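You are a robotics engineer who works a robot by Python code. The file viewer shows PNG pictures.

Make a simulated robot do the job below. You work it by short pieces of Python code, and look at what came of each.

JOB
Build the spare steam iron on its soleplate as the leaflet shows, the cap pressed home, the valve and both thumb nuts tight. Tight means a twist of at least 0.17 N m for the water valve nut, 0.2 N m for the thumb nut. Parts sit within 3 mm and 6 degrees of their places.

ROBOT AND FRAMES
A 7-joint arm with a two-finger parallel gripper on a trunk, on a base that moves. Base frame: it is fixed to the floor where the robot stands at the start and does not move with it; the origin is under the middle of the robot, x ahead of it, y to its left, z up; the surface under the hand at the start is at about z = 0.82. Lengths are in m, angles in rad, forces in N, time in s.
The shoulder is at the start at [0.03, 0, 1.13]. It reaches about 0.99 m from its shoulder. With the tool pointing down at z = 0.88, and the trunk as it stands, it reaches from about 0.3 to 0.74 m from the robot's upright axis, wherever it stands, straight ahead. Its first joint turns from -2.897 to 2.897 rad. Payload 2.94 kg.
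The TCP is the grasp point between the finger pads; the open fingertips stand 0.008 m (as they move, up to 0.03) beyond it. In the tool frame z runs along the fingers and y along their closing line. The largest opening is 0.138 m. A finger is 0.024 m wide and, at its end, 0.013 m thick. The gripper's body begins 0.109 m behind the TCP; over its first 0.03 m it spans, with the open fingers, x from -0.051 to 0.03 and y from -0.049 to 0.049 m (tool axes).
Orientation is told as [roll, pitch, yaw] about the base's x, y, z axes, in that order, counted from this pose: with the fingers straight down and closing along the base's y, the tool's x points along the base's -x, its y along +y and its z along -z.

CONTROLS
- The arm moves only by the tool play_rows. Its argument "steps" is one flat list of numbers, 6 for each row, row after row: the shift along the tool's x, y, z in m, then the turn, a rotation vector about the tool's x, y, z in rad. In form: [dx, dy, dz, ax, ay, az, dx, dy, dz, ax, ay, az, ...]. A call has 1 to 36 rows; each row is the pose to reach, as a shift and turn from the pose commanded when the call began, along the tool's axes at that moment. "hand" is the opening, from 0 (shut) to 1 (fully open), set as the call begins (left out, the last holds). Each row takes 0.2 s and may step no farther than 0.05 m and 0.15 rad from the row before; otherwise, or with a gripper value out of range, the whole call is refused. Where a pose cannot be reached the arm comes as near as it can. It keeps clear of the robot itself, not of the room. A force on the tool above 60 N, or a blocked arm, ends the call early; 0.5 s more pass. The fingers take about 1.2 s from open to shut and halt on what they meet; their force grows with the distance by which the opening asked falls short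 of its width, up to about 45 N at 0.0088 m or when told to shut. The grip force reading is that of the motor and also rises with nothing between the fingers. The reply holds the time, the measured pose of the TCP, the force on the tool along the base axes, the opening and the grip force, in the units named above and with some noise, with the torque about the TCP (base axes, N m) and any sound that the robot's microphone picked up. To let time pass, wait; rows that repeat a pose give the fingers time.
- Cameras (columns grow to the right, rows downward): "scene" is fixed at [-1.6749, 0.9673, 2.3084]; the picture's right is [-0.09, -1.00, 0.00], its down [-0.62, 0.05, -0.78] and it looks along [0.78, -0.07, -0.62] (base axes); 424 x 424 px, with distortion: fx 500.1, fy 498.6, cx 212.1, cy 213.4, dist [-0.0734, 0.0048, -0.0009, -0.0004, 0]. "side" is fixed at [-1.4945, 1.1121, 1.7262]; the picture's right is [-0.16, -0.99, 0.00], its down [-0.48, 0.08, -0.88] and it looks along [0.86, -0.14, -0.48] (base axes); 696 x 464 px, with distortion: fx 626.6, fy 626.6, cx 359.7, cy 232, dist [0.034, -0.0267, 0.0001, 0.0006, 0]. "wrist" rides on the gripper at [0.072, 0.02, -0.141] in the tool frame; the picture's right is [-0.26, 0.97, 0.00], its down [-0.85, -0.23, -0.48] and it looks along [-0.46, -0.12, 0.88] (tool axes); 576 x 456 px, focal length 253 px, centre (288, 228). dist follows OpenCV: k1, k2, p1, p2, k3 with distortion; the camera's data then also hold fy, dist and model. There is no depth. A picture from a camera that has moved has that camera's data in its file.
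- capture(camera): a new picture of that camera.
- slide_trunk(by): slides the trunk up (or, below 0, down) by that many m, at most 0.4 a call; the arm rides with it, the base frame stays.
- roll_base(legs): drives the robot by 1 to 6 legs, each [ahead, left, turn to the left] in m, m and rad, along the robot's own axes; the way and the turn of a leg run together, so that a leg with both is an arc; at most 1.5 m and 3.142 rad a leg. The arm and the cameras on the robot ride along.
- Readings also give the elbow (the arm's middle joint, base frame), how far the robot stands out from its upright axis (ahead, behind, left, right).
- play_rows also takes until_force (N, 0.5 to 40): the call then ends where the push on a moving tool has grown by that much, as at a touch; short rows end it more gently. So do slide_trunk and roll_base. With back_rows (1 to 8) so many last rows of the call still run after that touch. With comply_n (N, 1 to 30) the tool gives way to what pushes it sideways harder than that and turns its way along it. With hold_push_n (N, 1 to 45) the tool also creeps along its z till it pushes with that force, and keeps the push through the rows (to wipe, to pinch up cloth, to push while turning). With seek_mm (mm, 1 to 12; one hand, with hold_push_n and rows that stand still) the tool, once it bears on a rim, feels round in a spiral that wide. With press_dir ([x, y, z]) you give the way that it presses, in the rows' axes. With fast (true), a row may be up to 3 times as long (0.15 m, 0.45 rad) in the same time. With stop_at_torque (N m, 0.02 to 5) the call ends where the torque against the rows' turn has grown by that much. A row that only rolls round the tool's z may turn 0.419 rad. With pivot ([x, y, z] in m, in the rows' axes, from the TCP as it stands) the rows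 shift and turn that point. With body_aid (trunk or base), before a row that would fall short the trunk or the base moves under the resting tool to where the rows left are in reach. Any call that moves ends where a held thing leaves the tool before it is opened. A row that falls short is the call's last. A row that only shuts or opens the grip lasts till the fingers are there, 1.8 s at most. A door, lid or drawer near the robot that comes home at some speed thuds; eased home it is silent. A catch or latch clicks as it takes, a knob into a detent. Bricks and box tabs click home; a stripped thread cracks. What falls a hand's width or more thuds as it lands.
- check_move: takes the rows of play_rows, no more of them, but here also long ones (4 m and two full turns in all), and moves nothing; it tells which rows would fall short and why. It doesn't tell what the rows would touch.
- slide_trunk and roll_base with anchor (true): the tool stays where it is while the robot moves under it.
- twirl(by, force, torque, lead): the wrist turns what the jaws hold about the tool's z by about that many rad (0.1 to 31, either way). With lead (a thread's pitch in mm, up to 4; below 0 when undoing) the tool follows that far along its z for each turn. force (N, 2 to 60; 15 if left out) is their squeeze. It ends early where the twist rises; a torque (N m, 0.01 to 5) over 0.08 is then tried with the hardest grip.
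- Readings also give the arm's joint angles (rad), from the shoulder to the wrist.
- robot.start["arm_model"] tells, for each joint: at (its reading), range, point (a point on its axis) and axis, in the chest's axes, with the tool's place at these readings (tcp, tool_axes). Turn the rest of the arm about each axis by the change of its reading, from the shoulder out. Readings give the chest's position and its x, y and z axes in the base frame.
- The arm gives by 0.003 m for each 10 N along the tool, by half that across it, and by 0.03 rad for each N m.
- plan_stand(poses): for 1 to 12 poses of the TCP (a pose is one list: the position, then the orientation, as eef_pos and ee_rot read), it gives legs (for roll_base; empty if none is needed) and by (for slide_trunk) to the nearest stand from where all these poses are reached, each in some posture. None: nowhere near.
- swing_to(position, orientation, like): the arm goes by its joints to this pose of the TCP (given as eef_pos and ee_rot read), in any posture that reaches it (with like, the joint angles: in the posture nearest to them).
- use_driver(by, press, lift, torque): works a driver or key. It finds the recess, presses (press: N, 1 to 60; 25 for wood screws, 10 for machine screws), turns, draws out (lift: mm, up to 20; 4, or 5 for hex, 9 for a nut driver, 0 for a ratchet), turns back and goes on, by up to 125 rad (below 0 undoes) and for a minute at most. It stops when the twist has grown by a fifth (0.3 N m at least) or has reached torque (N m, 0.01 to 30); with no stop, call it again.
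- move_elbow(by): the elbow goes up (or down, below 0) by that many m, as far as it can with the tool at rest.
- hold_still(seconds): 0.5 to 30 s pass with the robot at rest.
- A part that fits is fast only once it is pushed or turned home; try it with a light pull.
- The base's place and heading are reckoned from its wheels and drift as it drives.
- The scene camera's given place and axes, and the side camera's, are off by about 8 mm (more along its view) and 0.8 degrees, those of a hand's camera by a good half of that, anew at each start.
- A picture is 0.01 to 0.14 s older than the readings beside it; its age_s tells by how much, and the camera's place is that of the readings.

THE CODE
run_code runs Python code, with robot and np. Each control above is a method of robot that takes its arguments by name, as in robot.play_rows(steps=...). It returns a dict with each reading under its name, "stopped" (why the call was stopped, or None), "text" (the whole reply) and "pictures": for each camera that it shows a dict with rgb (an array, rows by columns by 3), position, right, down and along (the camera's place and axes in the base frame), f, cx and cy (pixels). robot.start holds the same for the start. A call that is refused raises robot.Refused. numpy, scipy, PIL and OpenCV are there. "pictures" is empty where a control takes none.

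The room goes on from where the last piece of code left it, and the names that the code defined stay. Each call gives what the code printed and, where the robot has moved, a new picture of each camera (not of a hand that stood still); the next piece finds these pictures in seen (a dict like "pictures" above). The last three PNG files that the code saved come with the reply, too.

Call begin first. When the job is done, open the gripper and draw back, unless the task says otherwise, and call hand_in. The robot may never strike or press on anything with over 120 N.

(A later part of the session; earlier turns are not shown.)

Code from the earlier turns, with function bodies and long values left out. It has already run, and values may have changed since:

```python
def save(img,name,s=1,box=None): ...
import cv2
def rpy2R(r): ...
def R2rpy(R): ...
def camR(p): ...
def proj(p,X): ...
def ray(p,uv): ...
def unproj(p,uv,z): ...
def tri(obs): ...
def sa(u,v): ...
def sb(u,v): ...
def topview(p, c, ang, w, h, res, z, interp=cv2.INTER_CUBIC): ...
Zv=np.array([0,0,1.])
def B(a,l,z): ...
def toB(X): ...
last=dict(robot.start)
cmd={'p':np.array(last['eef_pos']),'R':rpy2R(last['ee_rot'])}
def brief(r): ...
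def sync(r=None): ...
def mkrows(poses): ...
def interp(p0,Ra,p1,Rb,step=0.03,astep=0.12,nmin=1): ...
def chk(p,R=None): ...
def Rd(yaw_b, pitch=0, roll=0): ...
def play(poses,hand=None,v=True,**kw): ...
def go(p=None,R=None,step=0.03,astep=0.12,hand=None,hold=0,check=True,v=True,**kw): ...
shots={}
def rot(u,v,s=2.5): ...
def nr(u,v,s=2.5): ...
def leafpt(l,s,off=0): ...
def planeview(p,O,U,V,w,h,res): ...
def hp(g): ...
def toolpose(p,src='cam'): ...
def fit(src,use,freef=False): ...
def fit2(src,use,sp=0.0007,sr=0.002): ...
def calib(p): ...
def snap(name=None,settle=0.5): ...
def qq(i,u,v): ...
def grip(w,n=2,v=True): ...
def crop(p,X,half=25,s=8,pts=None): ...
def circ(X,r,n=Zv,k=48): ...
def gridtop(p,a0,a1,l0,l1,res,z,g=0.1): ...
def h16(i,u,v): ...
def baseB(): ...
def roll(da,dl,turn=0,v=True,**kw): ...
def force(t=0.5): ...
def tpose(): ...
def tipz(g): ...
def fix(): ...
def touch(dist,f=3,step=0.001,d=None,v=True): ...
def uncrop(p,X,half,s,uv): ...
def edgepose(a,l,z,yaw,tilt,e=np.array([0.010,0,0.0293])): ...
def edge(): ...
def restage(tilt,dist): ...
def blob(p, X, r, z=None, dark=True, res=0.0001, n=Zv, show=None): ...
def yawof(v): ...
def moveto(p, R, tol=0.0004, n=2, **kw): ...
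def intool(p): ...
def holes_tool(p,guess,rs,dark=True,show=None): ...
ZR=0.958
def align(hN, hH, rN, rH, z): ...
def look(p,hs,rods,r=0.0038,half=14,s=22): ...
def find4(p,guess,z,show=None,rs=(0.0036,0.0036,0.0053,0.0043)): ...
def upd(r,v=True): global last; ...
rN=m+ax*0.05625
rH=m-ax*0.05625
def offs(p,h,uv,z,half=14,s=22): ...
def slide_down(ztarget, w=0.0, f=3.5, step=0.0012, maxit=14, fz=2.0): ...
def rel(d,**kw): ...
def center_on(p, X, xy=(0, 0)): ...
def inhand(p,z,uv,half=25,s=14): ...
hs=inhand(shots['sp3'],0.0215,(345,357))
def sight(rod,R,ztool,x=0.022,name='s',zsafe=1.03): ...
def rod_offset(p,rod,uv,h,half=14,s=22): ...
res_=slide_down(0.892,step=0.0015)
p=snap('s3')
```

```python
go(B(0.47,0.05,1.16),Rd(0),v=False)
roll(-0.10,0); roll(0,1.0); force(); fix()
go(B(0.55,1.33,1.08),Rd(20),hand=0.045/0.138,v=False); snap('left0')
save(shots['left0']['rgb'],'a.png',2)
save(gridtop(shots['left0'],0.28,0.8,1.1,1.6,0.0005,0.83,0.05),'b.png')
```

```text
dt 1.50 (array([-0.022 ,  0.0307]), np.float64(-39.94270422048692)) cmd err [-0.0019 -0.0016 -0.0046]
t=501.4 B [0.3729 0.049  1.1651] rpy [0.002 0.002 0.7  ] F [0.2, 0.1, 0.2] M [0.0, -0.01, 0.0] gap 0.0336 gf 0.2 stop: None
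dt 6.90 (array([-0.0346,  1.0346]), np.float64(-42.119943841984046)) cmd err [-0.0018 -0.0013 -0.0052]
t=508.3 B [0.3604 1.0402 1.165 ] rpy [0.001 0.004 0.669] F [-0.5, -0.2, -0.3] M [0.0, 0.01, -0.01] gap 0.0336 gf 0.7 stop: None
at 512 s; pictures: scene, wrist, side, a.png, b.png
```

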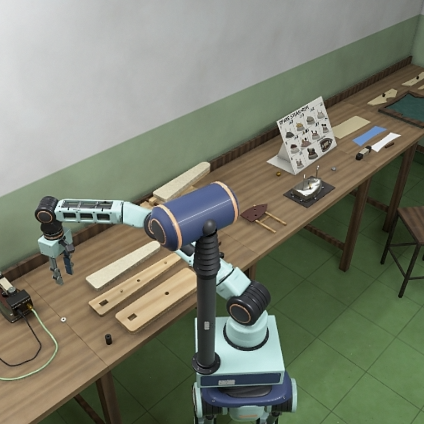

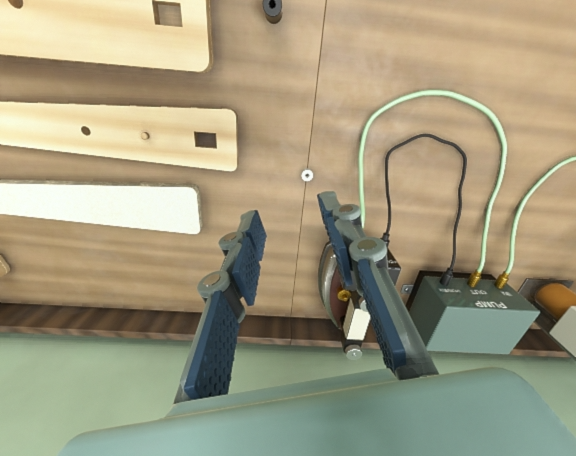

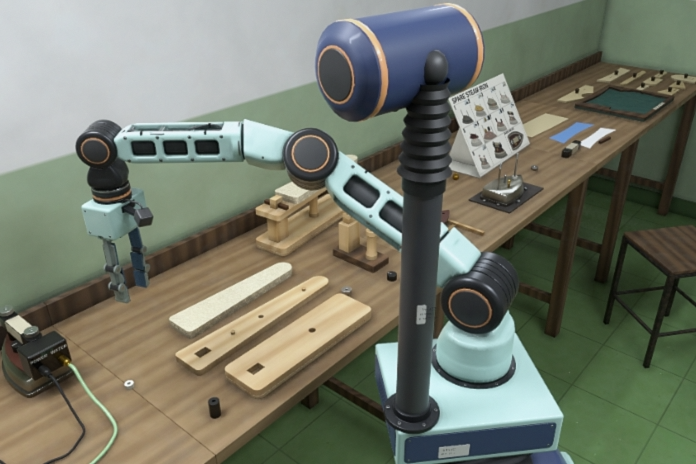

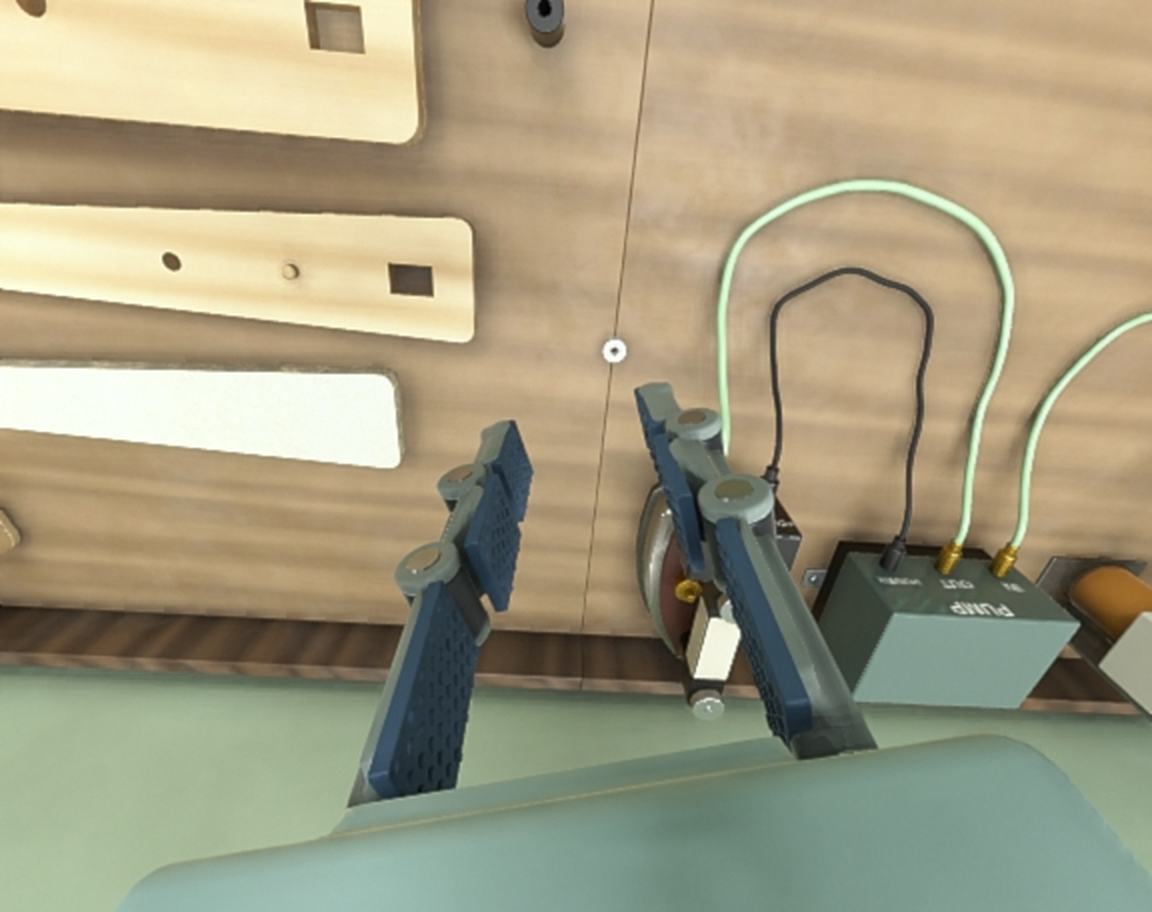

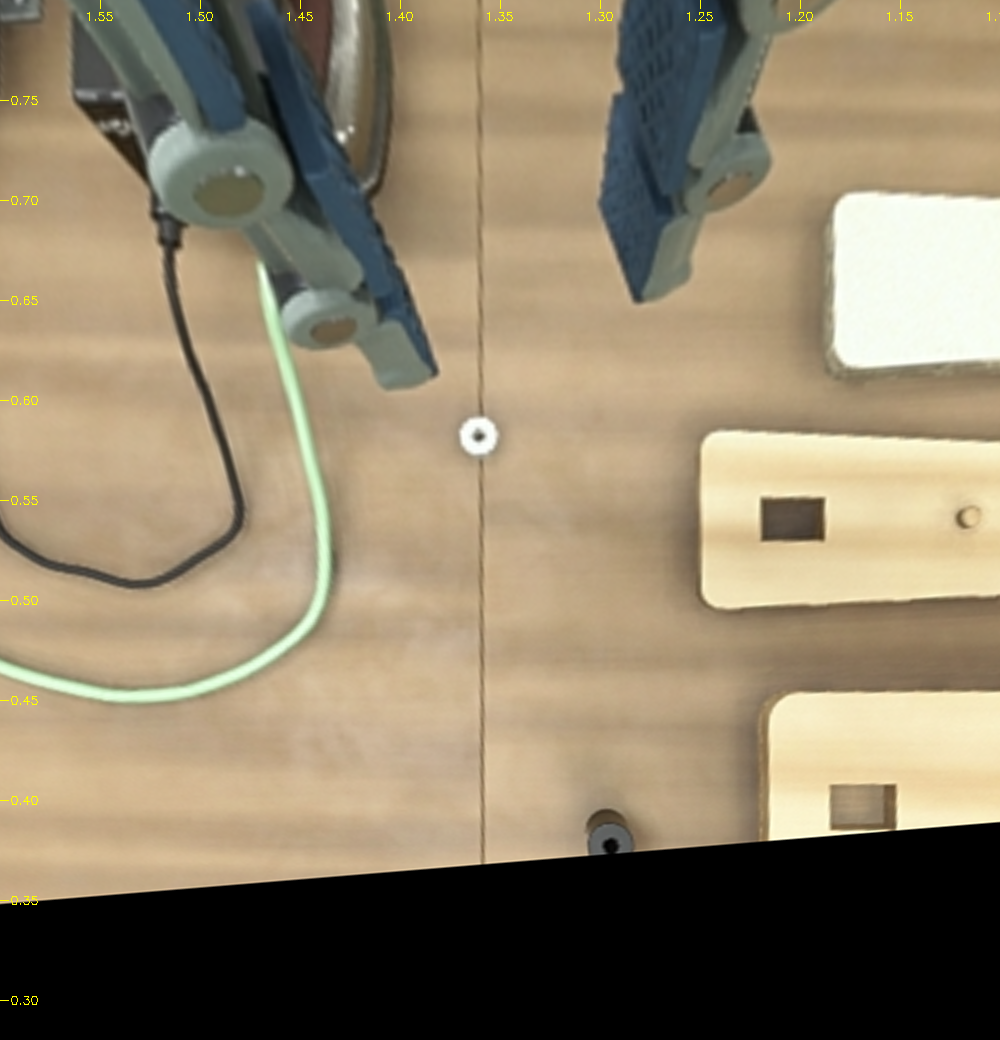

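```python
go(B(0.575,1.358,0.95),Rd(10),v=False); force(); fix()
go(B(0.582,1.361,0.885),Rd(10),step=0.012,v=False); p=snap('sp4')
X0=B(0.582,1.361,0.83); sh=[]
save(crop(p,X0,25,14,[X0]),'b.png')
```

```text
at 516 s; pictures: scene, wrist, side, b.png
```

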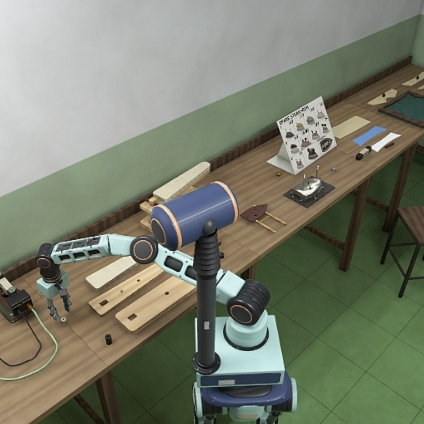

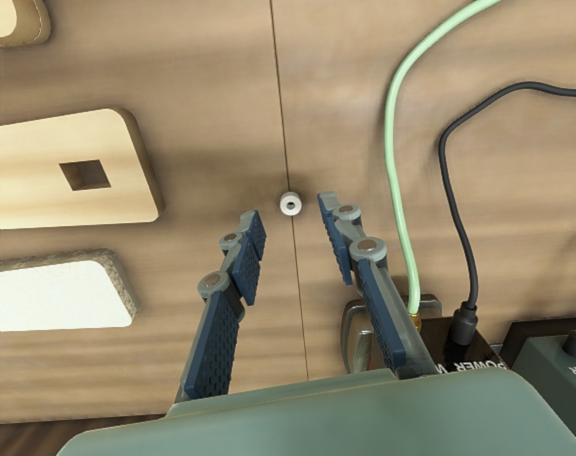

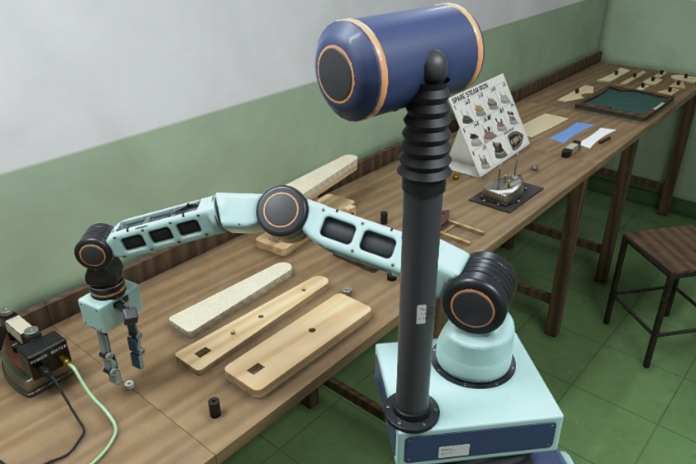

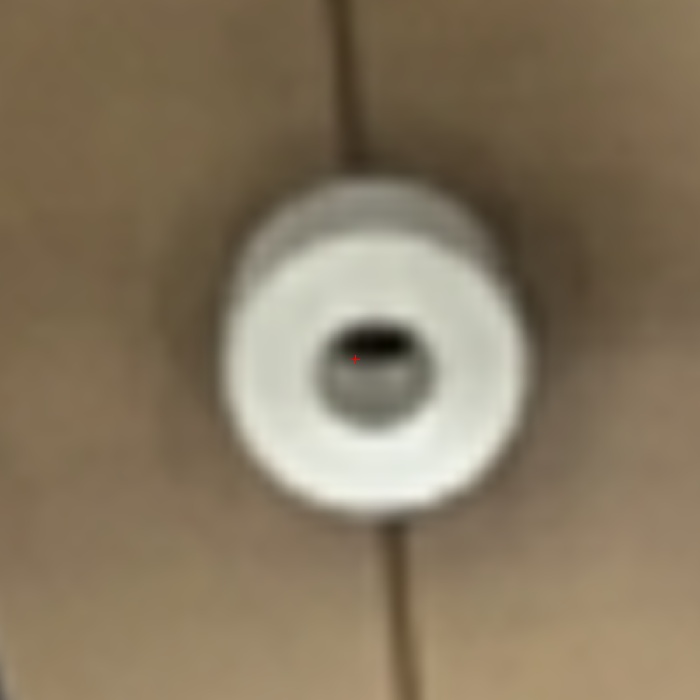

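```python
def pick_small(p,X,gopen,gclose,ztop_tool,lift=0.0015,name='pk',half=25,s=14):
    d=center_on(p,X); print('shift',d); rel(d); grip(gopen,v=False)
    rel(-(np.mean([p['tp'][2],p['eef_pos'][2]])-0.8555)*Zv,step=0.008,until_force=None) if False else rel(-(np.mean([p['tp'][2],p['eef_pos'][2]])-0.8555)*Zv,step=0.008)
    r=touch(0.010,step=0.0007); rel(lift*Zv,check=False)
    grip(gclose,n=3); snap(name+'a'); rel(0.03*Zv,step=0.008); snap(name+'b')
    save(np.hstack([crop(intool(shots[k]),np.array([0,0,ztop_tool]),half,s,[np.array([0,0,ztop_tool])]) for k in (name+'a',name+'b')]),'a.png')
Xs=unproj(p,uncrop(p,X0,25,14,(377,373)),0.8297)
pick_small(p,Xs,0.034,0.012,0.0215)
```

```text
shift [0.0022 0.0019 0.    ]
TOUCH stopped in row 15: the force on the tool at [0.5826 1.3607 0.8491] F [0.0, 0.5, -0.3] M [-0.03, 0.0, 0.01] gap 0.0338 []
t=523.6 B [0.582  1.3616 0.8509] rpy [0.004 0.005 0.873] F [0.0, 0.8, -0.7] M [0.01, 0.01, -0.01] gap 0.0181 gf 24.8 stop: None
   > mean force: [0.06, -0.13, 0.0]
   > joints allow a turn about the tool's z of: [2.618, -3.665]
at 526 s; pictures: scene, wrist, side, a.png
```

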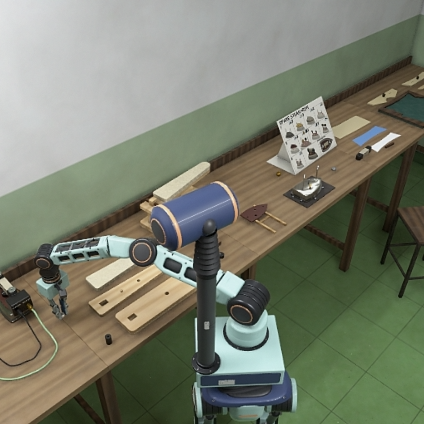

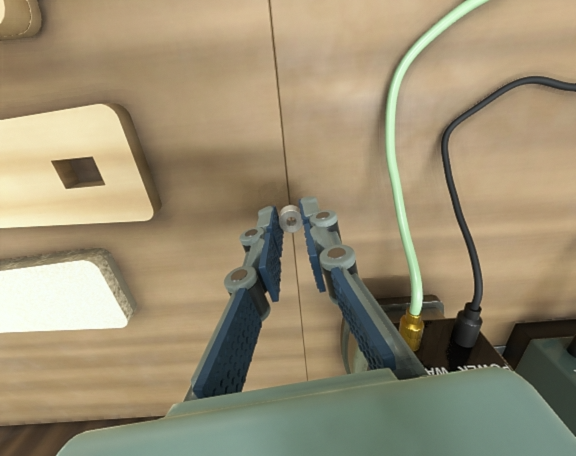

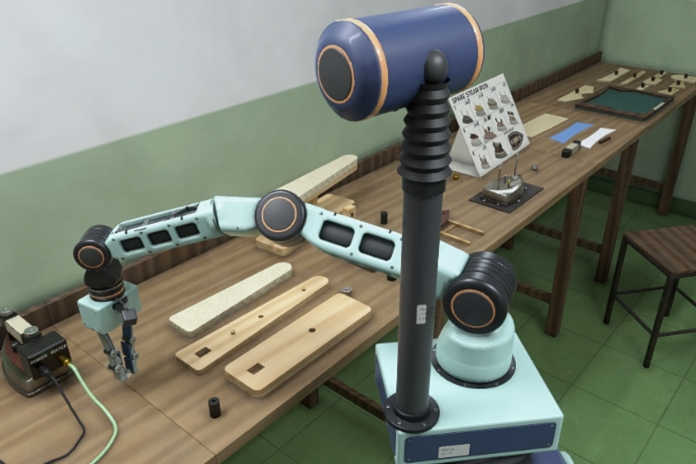

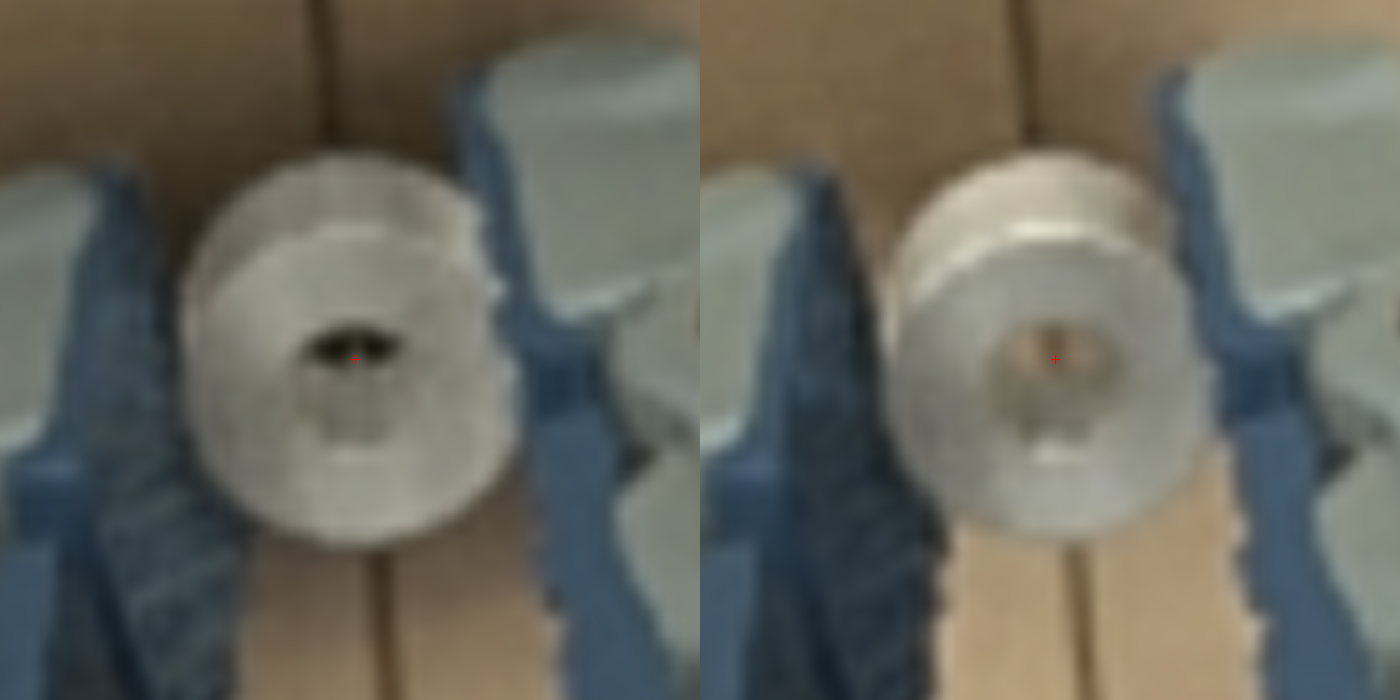

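```python
hs=inhand(shots['pkb'],0.0212,(353,387)); print(hs)
go(B(0.55,1.33,1.0),v=False); go(B(0.42,1.06,1.16),Rd(0),v=False)
roll(0,-0.82); b,h=baseB(); roll(0.03-b[0],0.22-b[1],-40-h); force(); fix()
go(B(0.44,0.1,1.1),Rd(-90),v=False)
go(B(0.45,0.02,1.03),Rd(-90),v=False); p=snap('loc0')
save(np.hstack([crop(p,X,30,10,[X]) for X in (rN,rH)]),'b.png')
```

```text
[-0.0014 -0.0005  0.0212]
dt 5.60 (array([-0.0196,  0.2479]), np.float64(-42.864788975654115)) cmd err [-0.0021 -0.0006 -0.0021]
t=535.7 B [0.4368 0.2645 1.1621] rpy [-0.001  0.     0.681] F [-1.1, 0.4, -0.6] M [-0.01, -0.02, 0.0] gap 0.0181 gf 24.8 stop: None
dt 1.20 (array([0.0314, 0.2214]), np.float64(-40.229183118052326)) cmd err [-0.0018 -0.0005 -0.0021]
t=536.9 B [0.4862 0.2611 1.1624] rpy [-0.003  0.003  0.733] F [-0.5, -0.2, -0.8] M [0.01, -0.01, 0.02] gap 0.0181 gf 24.2 stop: None
at 542 s; pictures: scene, wrist, side, b.png
```

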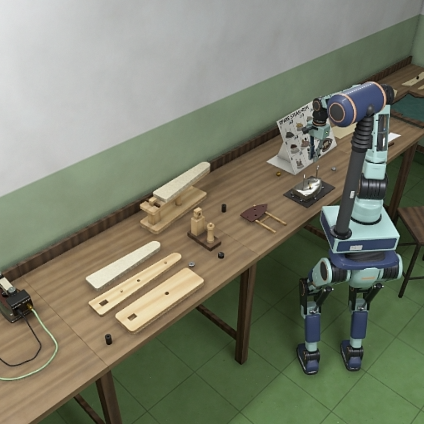

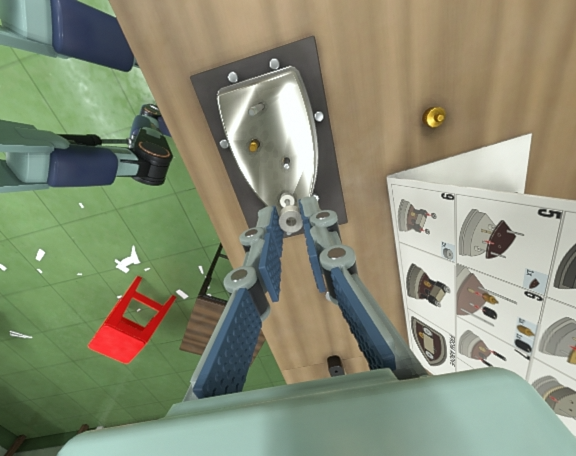

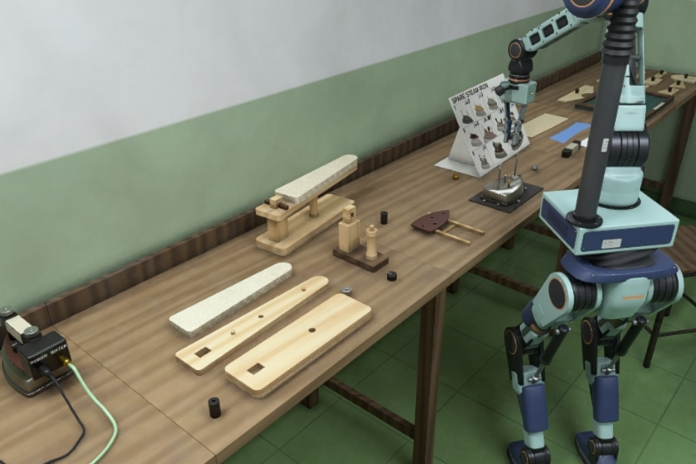

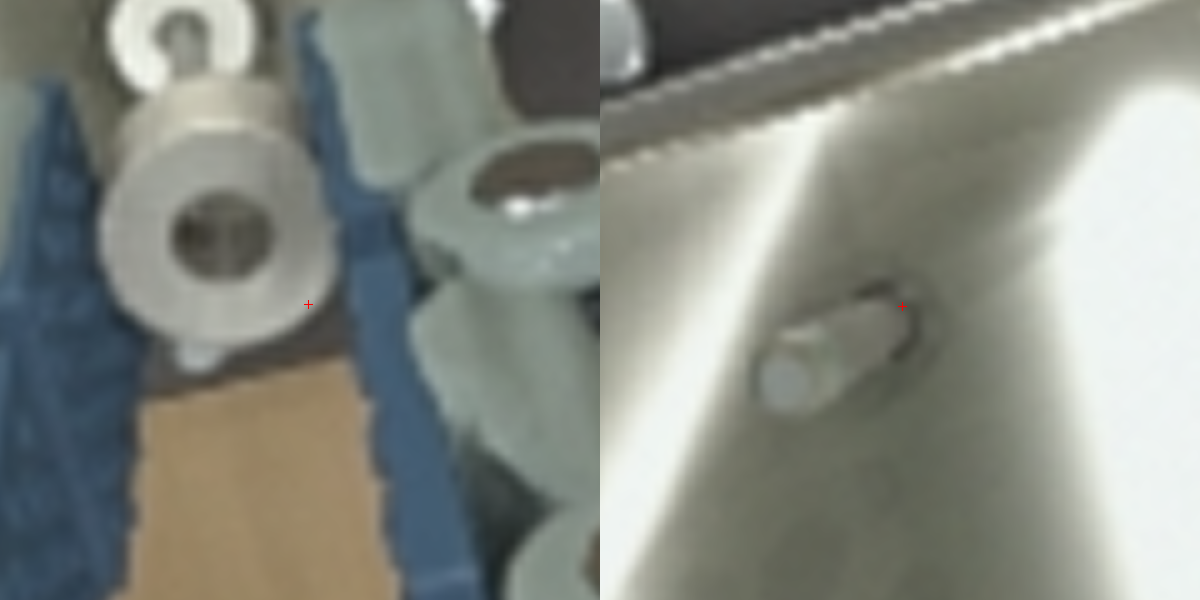

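```python
rN=unproj(p,uncrop(p,rN,30,10,(198,352)),ZR); rH=unproj(p,uncrop(p,rH,30,10,(187,381)),ZR); print(toB(rN),toB(rH),np.linalg.norm(rN-rH),yawof(rN-rH))
p=sight(rH,Rd(-90),0.037)
```

```text
[ 0.4404 -0.0146  0.958 ] [0.4407 0.0976 0.958 ] 0.1121580628834133 -90.13655207659828
at 545 s; pictures: scene, wrist, side, a.png
```

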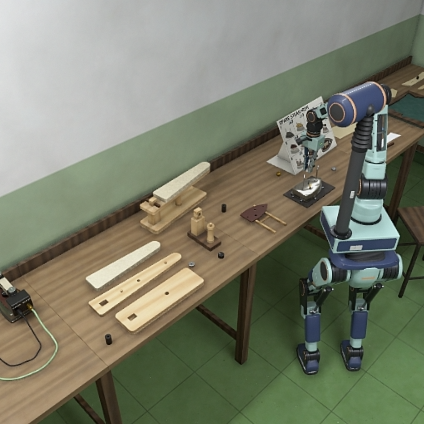

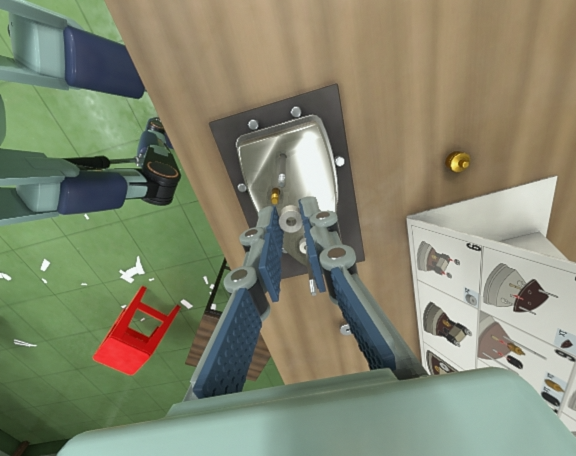

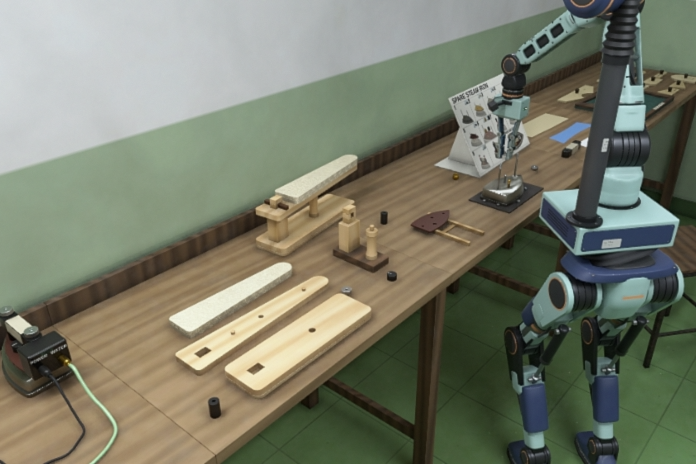

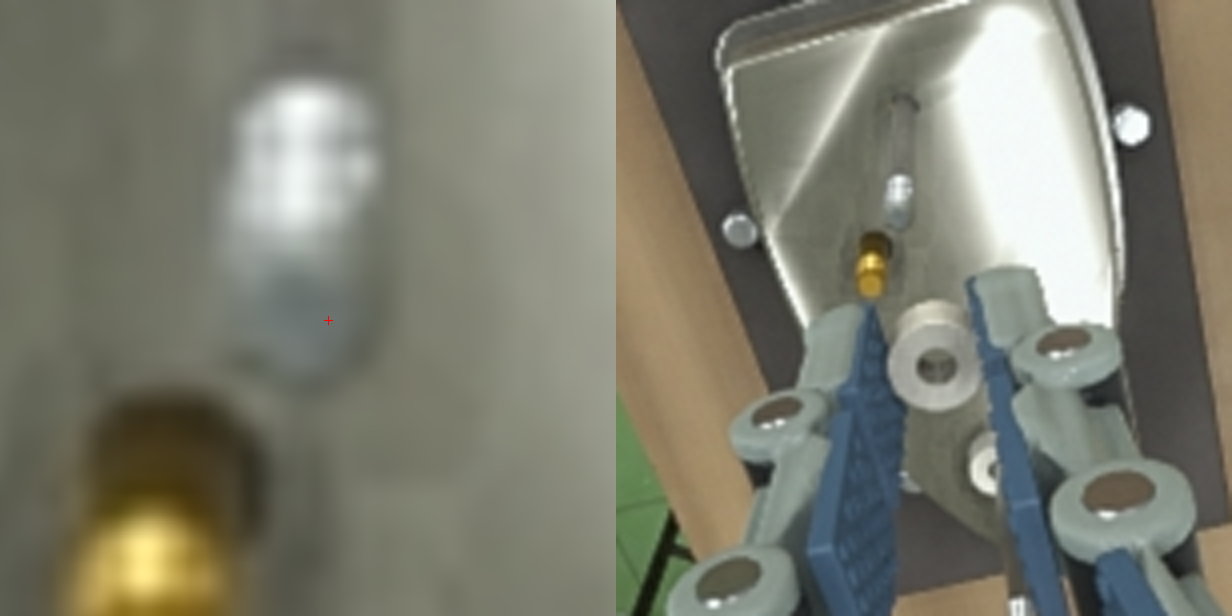

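```python
rel(rod_offset(p,rH,(296,322),hs),step=0.006); rel(-0.003*Zv)
r=touch(0.016,f=2.5,step=0.0007); p=snap('s2'); print(last['mean force'])
save(crop(intool(p),hs,25,14),'a.png')
if p['tp'][2]<0.986:
    print(slide_down(0.892,step=0.0015))
    p=snap('s3'); print(toB(p['tp']))
    if abs(p['tp'][2]-0.896)<0.003:
        grip(0.034,v=False); rel(0.004*Zv); snap('s4'); go(np.array([*cmd['p'][:2],1.02]),step=0.015,v=False)
        save(np.hstack([shots['s3']['rgb'],shots['s4']['rgb']]),'a.png',1.5)
```

```text
rod in tool [ 0.0224 -0.0014  0.0375] world [0.4396 0.0978 0.958 ]
no touch, at [0.4406 0.0981 0.9759] F [0.0, -0.3, -0.6] M [0.02, 0.02, 0.01] gap 0.0181 []
[0.13, -0.36, 0.12]
  z 0.9758 F [-0.05 -0.23 -0.11]
  z 0.9704 F [0.09 0.08 2.74]
bears
[0.4402 0.0993 0.9696]
at 557 s; pictures: scene, wrist, side, a.png
```

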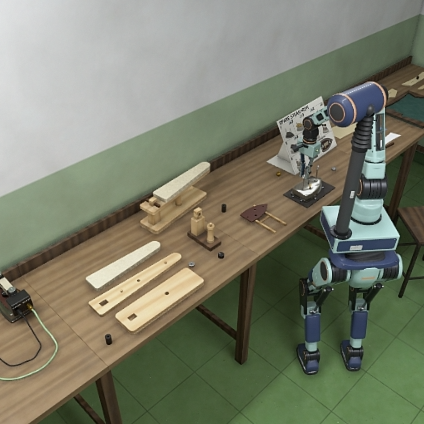

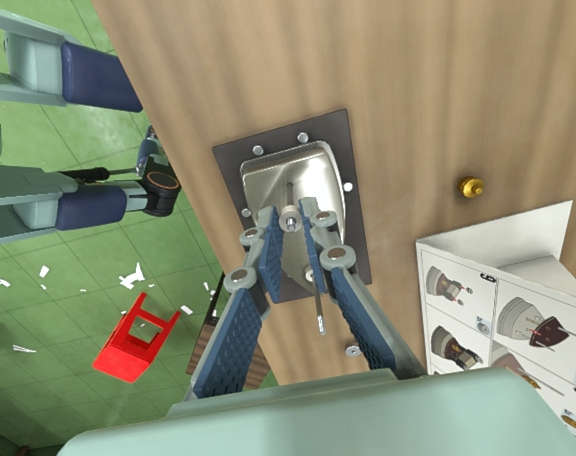

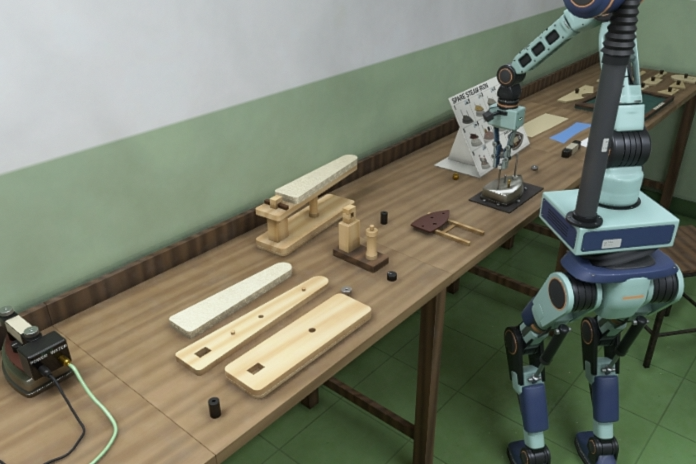

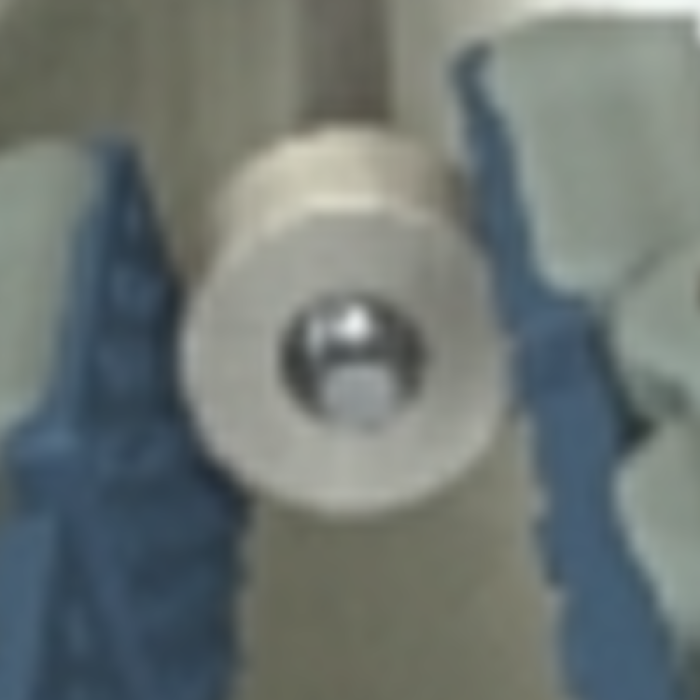

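```python
p=shots['s3']; q=intool(p); ztip=p['tp'][2]-ZR
save(np.hstack([crop(q,hs,20,18),crop(q,hs,20,18,[circ(hs,0.0037),circ(np.array([hs[0],hs[1],ztip]),0.0022)])]),'a.png'); print(last['moment'],last['mean force'])
```

```text
[-0.03, -0.03, -0.02] [0.53, -0.19, 2.94]
at 557 s; pictures: a.png
```

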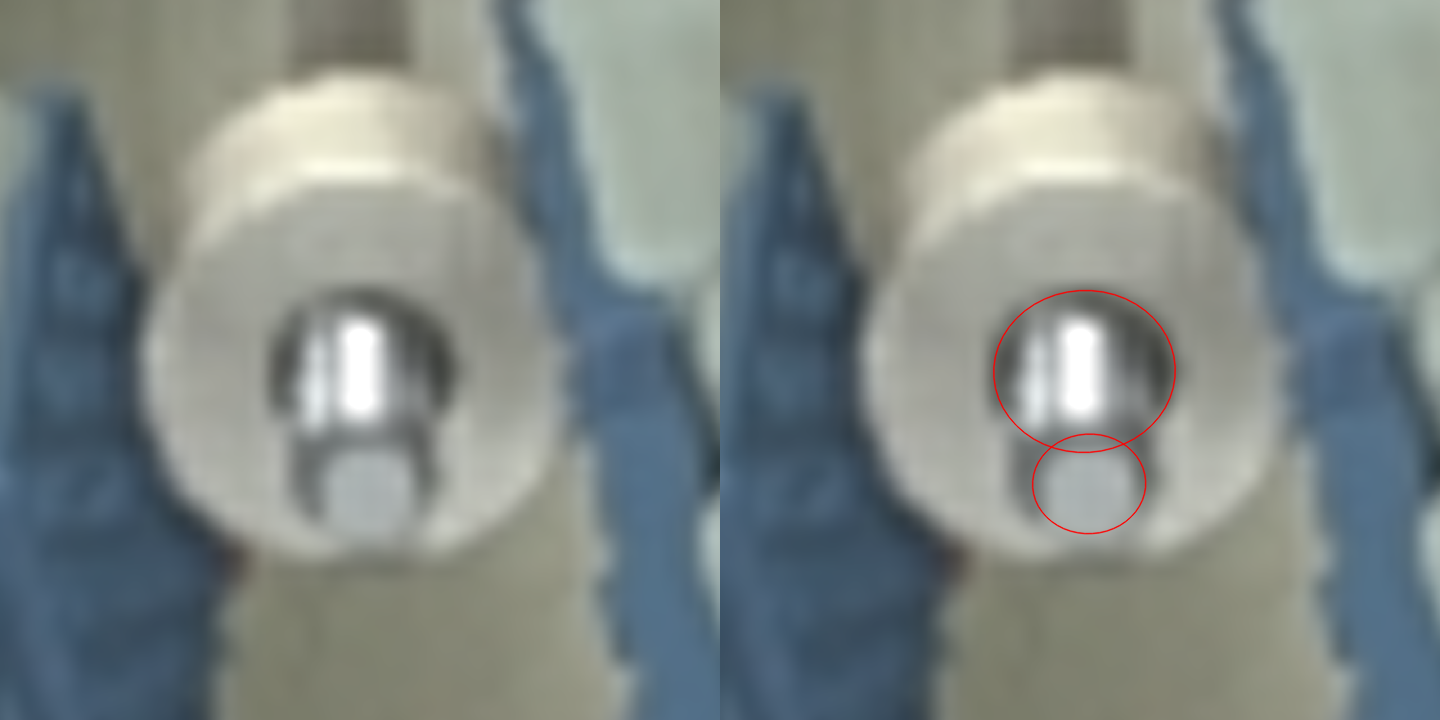

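```python
def unstick(cands=((-0.0005,0),(0.0005,0),(0,0.0005),(0,-0.0005),(-0.001,0),(0.001,0)),f=2.5):
    cur=np.zeros(2)
    for c in cands:
        rel(0.0025*Zv,check=False); d=np.array(c)-cur; cur=np.array(c)
        rel(cmd['R']@np.array([d[0],d[1],0]),check=False)
        r=touch(0.006,f=f,step=0.0006)
        if not r['stopped']: return True
    return False
if unstick():
    print(slide_down(0.892,step=0.0015))
    p=snap('s3'); print(toB(p['tp']))
    if abs(p['tp'][2]-0.896)<0.003:
        grip(0.034,v=False); rel(0.004*Zv); snap('s4'); go(np.array([*cmd['p'][:2],1.02]),step=0.015,v=False)
        save(np.hstack([shots['s3']['rgb'],shots['s4']['rgb']]),'a.png',1.5)
```

```text
no touch, at [0.4407 0.0979 0.967 ] F [-0.8, 0.2, 0.5] M [-0.01, 0.03, -0.01] gap 0.0181 []
  z 0.9667 F [-0.56 -0.07 -0.03]
  z 0.9457 F [ 0.65 -0.62  0.08]
  z 0.9249 F [-0.01 -0.12  0.13]
  z 0.9066 F [ 0.11 -0.1   0.13]
  z 0.8953 F [-2.57  0.42  2.71]
bears
[0.441  0.0978 0.8946]
at 582 s; pictures: scene, wrist, side, a.png
```

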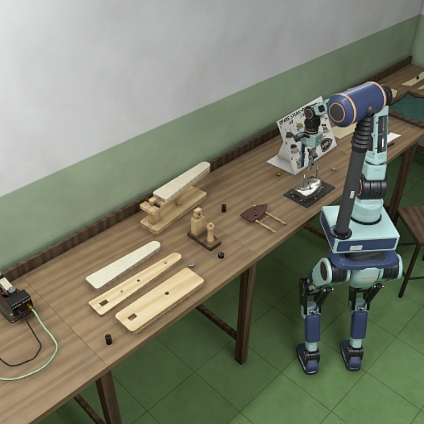

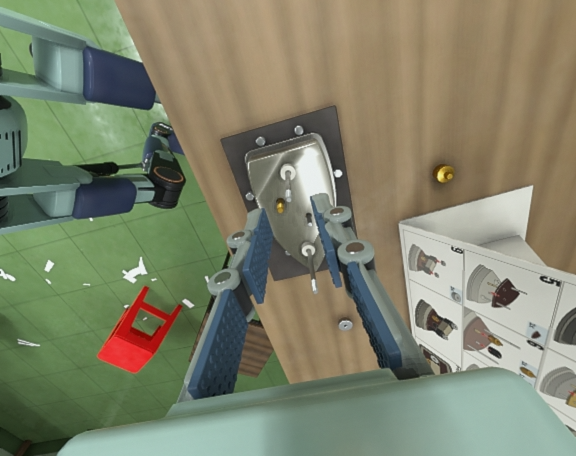

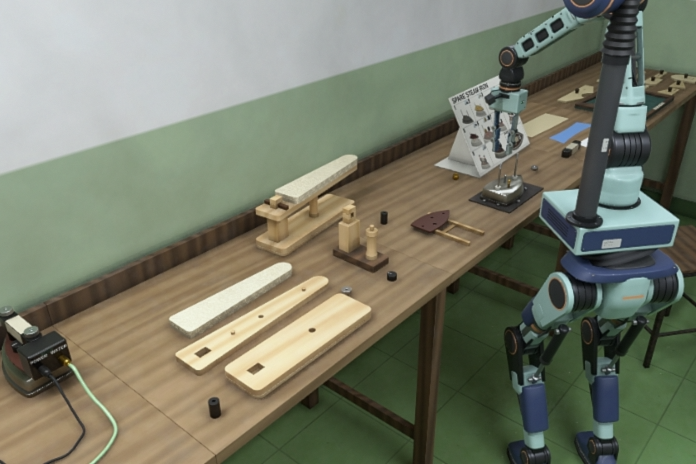

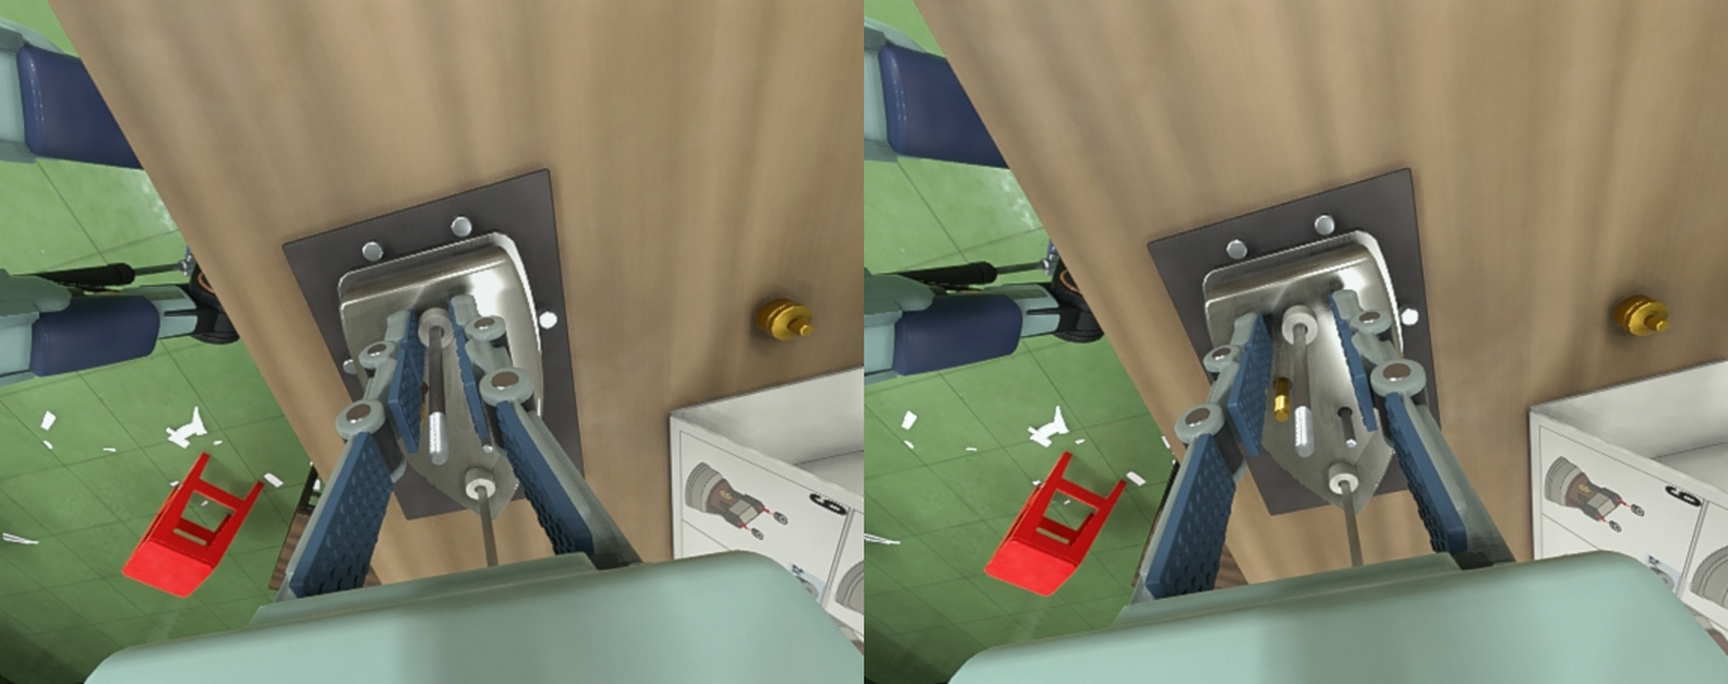

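```python
go(B(0.48,0.30,1.03),Rd(0),hand=1,v=False); force(); fix()
go(B(0.50,0.37,0.92),Rd(0),v=False); snap('cv0')
go(B(0.51,0.39,0.92),Rd(90),v=False); snap('cv1')
go(B(0.50,0.38,0.90),Rd(0,30),v=False); snap('cv2')
go(B(0.51,0.39,0.94),Rd(90),v=False)
save(np.hstack([shots['cv0']['rgb'],shots['cv2']['rgb']]),'a.png',1.6)
save(np.hstack([gridtop(shots[k],0.34,0.60,0.25,0.48,0.0003,0.837,0.02) for k in ('cv0','cv1')]),'b.png')
```

```text
at 599 s; pictures: scene, wrist, side, a.png, b.png
```

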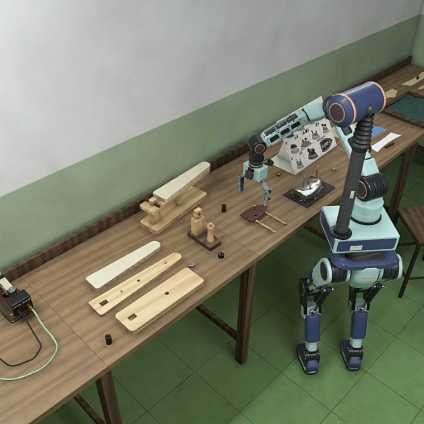

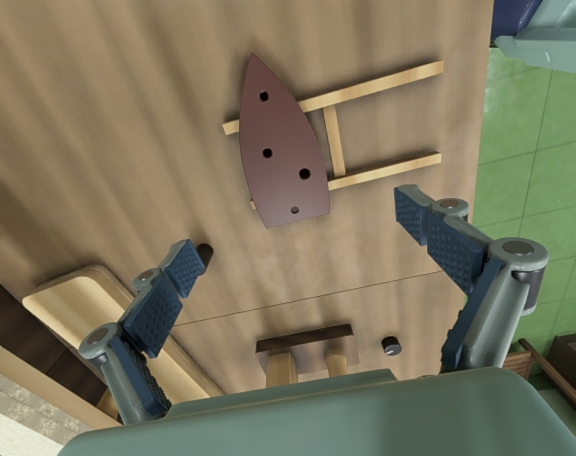

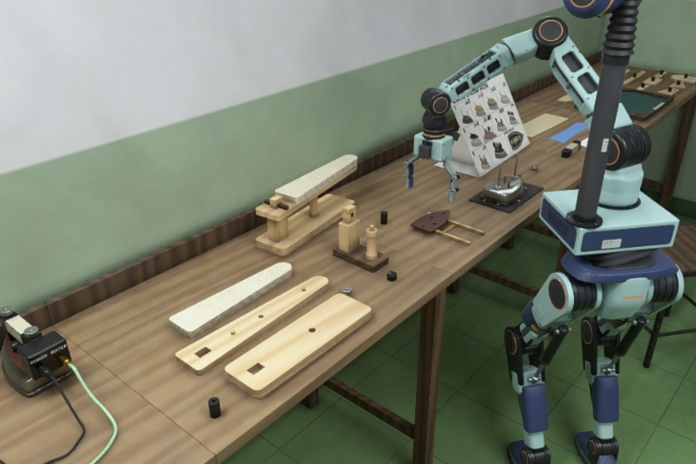

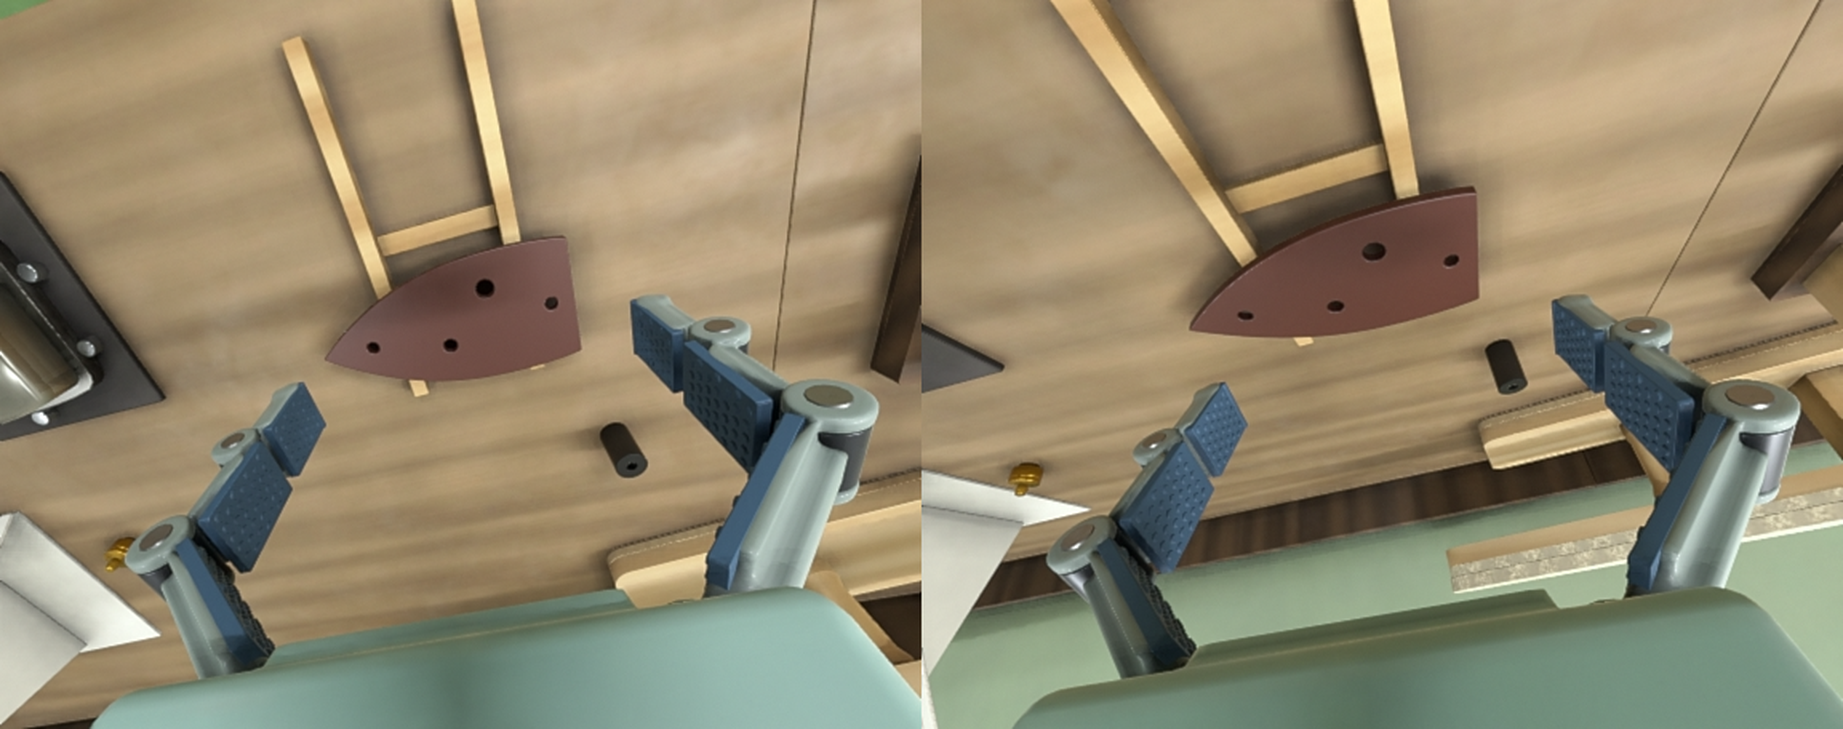

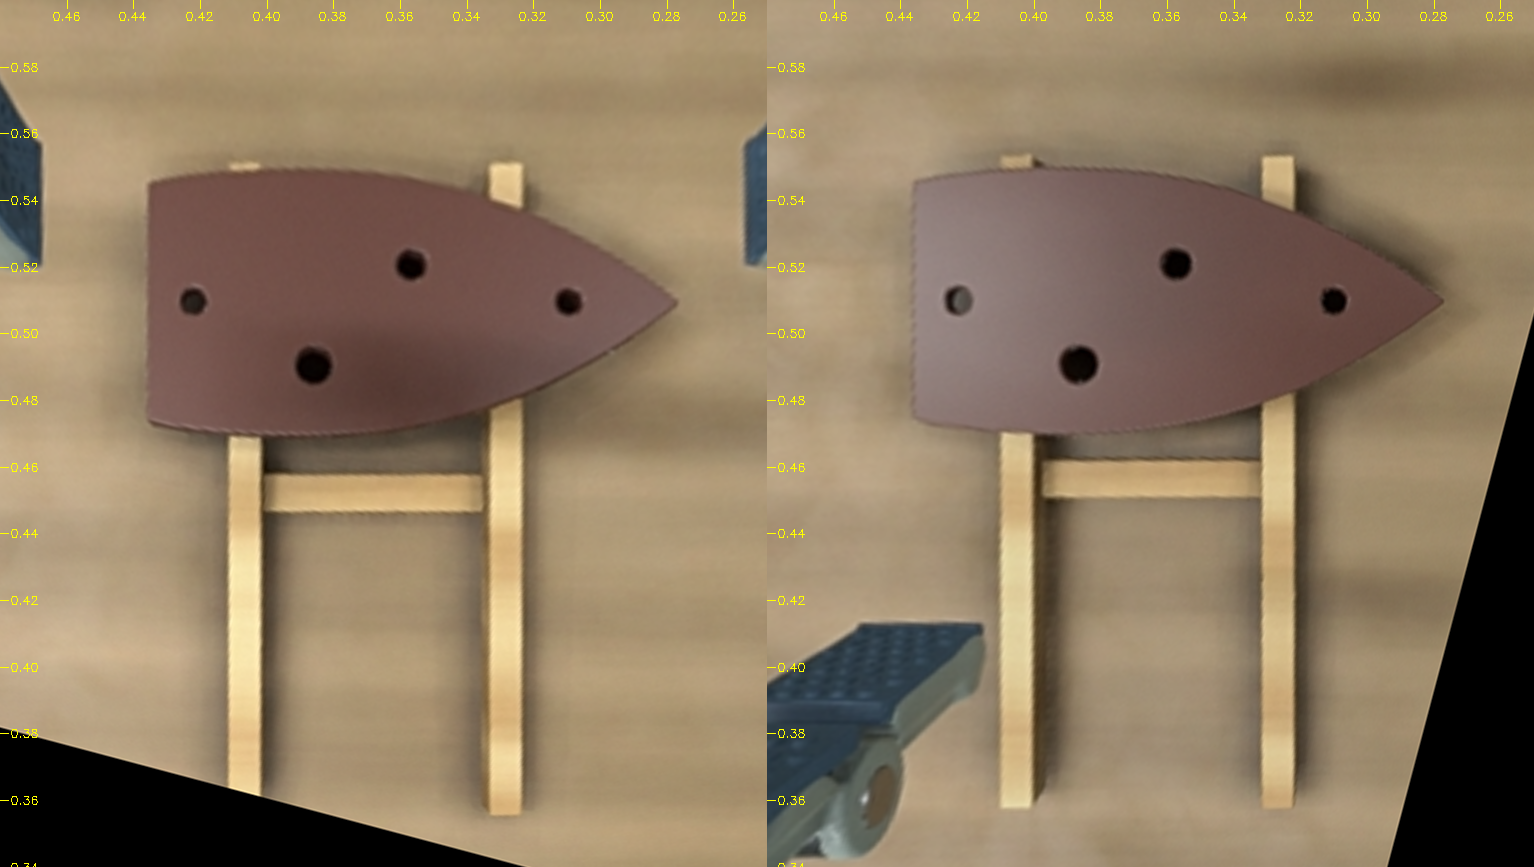

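```python
gs=[(0.510,0.310),(0.510,0.4225),(0.491,0.3865),(0.521,0.357)]
go(B(0.510,0.384,0.90),Rd(90),hand=0.092/0.138,step=0.015,v=False); force(); fix()
go(B(0.510,0.384,0.872),Rd(90),step=0.01,v=False); p=snap('cv3'); sh=[]
H1=find4(p,gs,0.837,sh,rs=(0.0038,0.0038,0.0055,0.0045)); print([toB(h) for h in H1],np.linalg.norm(H1[0]-H1[1]),yawof(H1[0]-H1[1]))
Ht=[p['tR'].T@(h-p['tp']) for h in H1]; print(Ht)
save(np.hstack(sh),'b.png',0.6); save(p['rgb'],'a.png',2)
```

```text
[array([0.5097, 0.31  , 0.837 ]), array([0.51  , 0.4232, 0.837 ]), array([0.4908, 0.3863, 0.837 ]), array([0.5209, 0.3573, 0.837 ])] 0.11315151400679842 -90.13360264003035
[array([0.0723, 0.0002, 0.0357]), array([-0.0408,  0.0001,  0.036 ]), array([-0.0039,  0.0192,  0.036 ]), array([ 0.0251, -0.0109,  0.0358])]
at 602 s; pictures: scene, wrist, side, b.png, a.png
```

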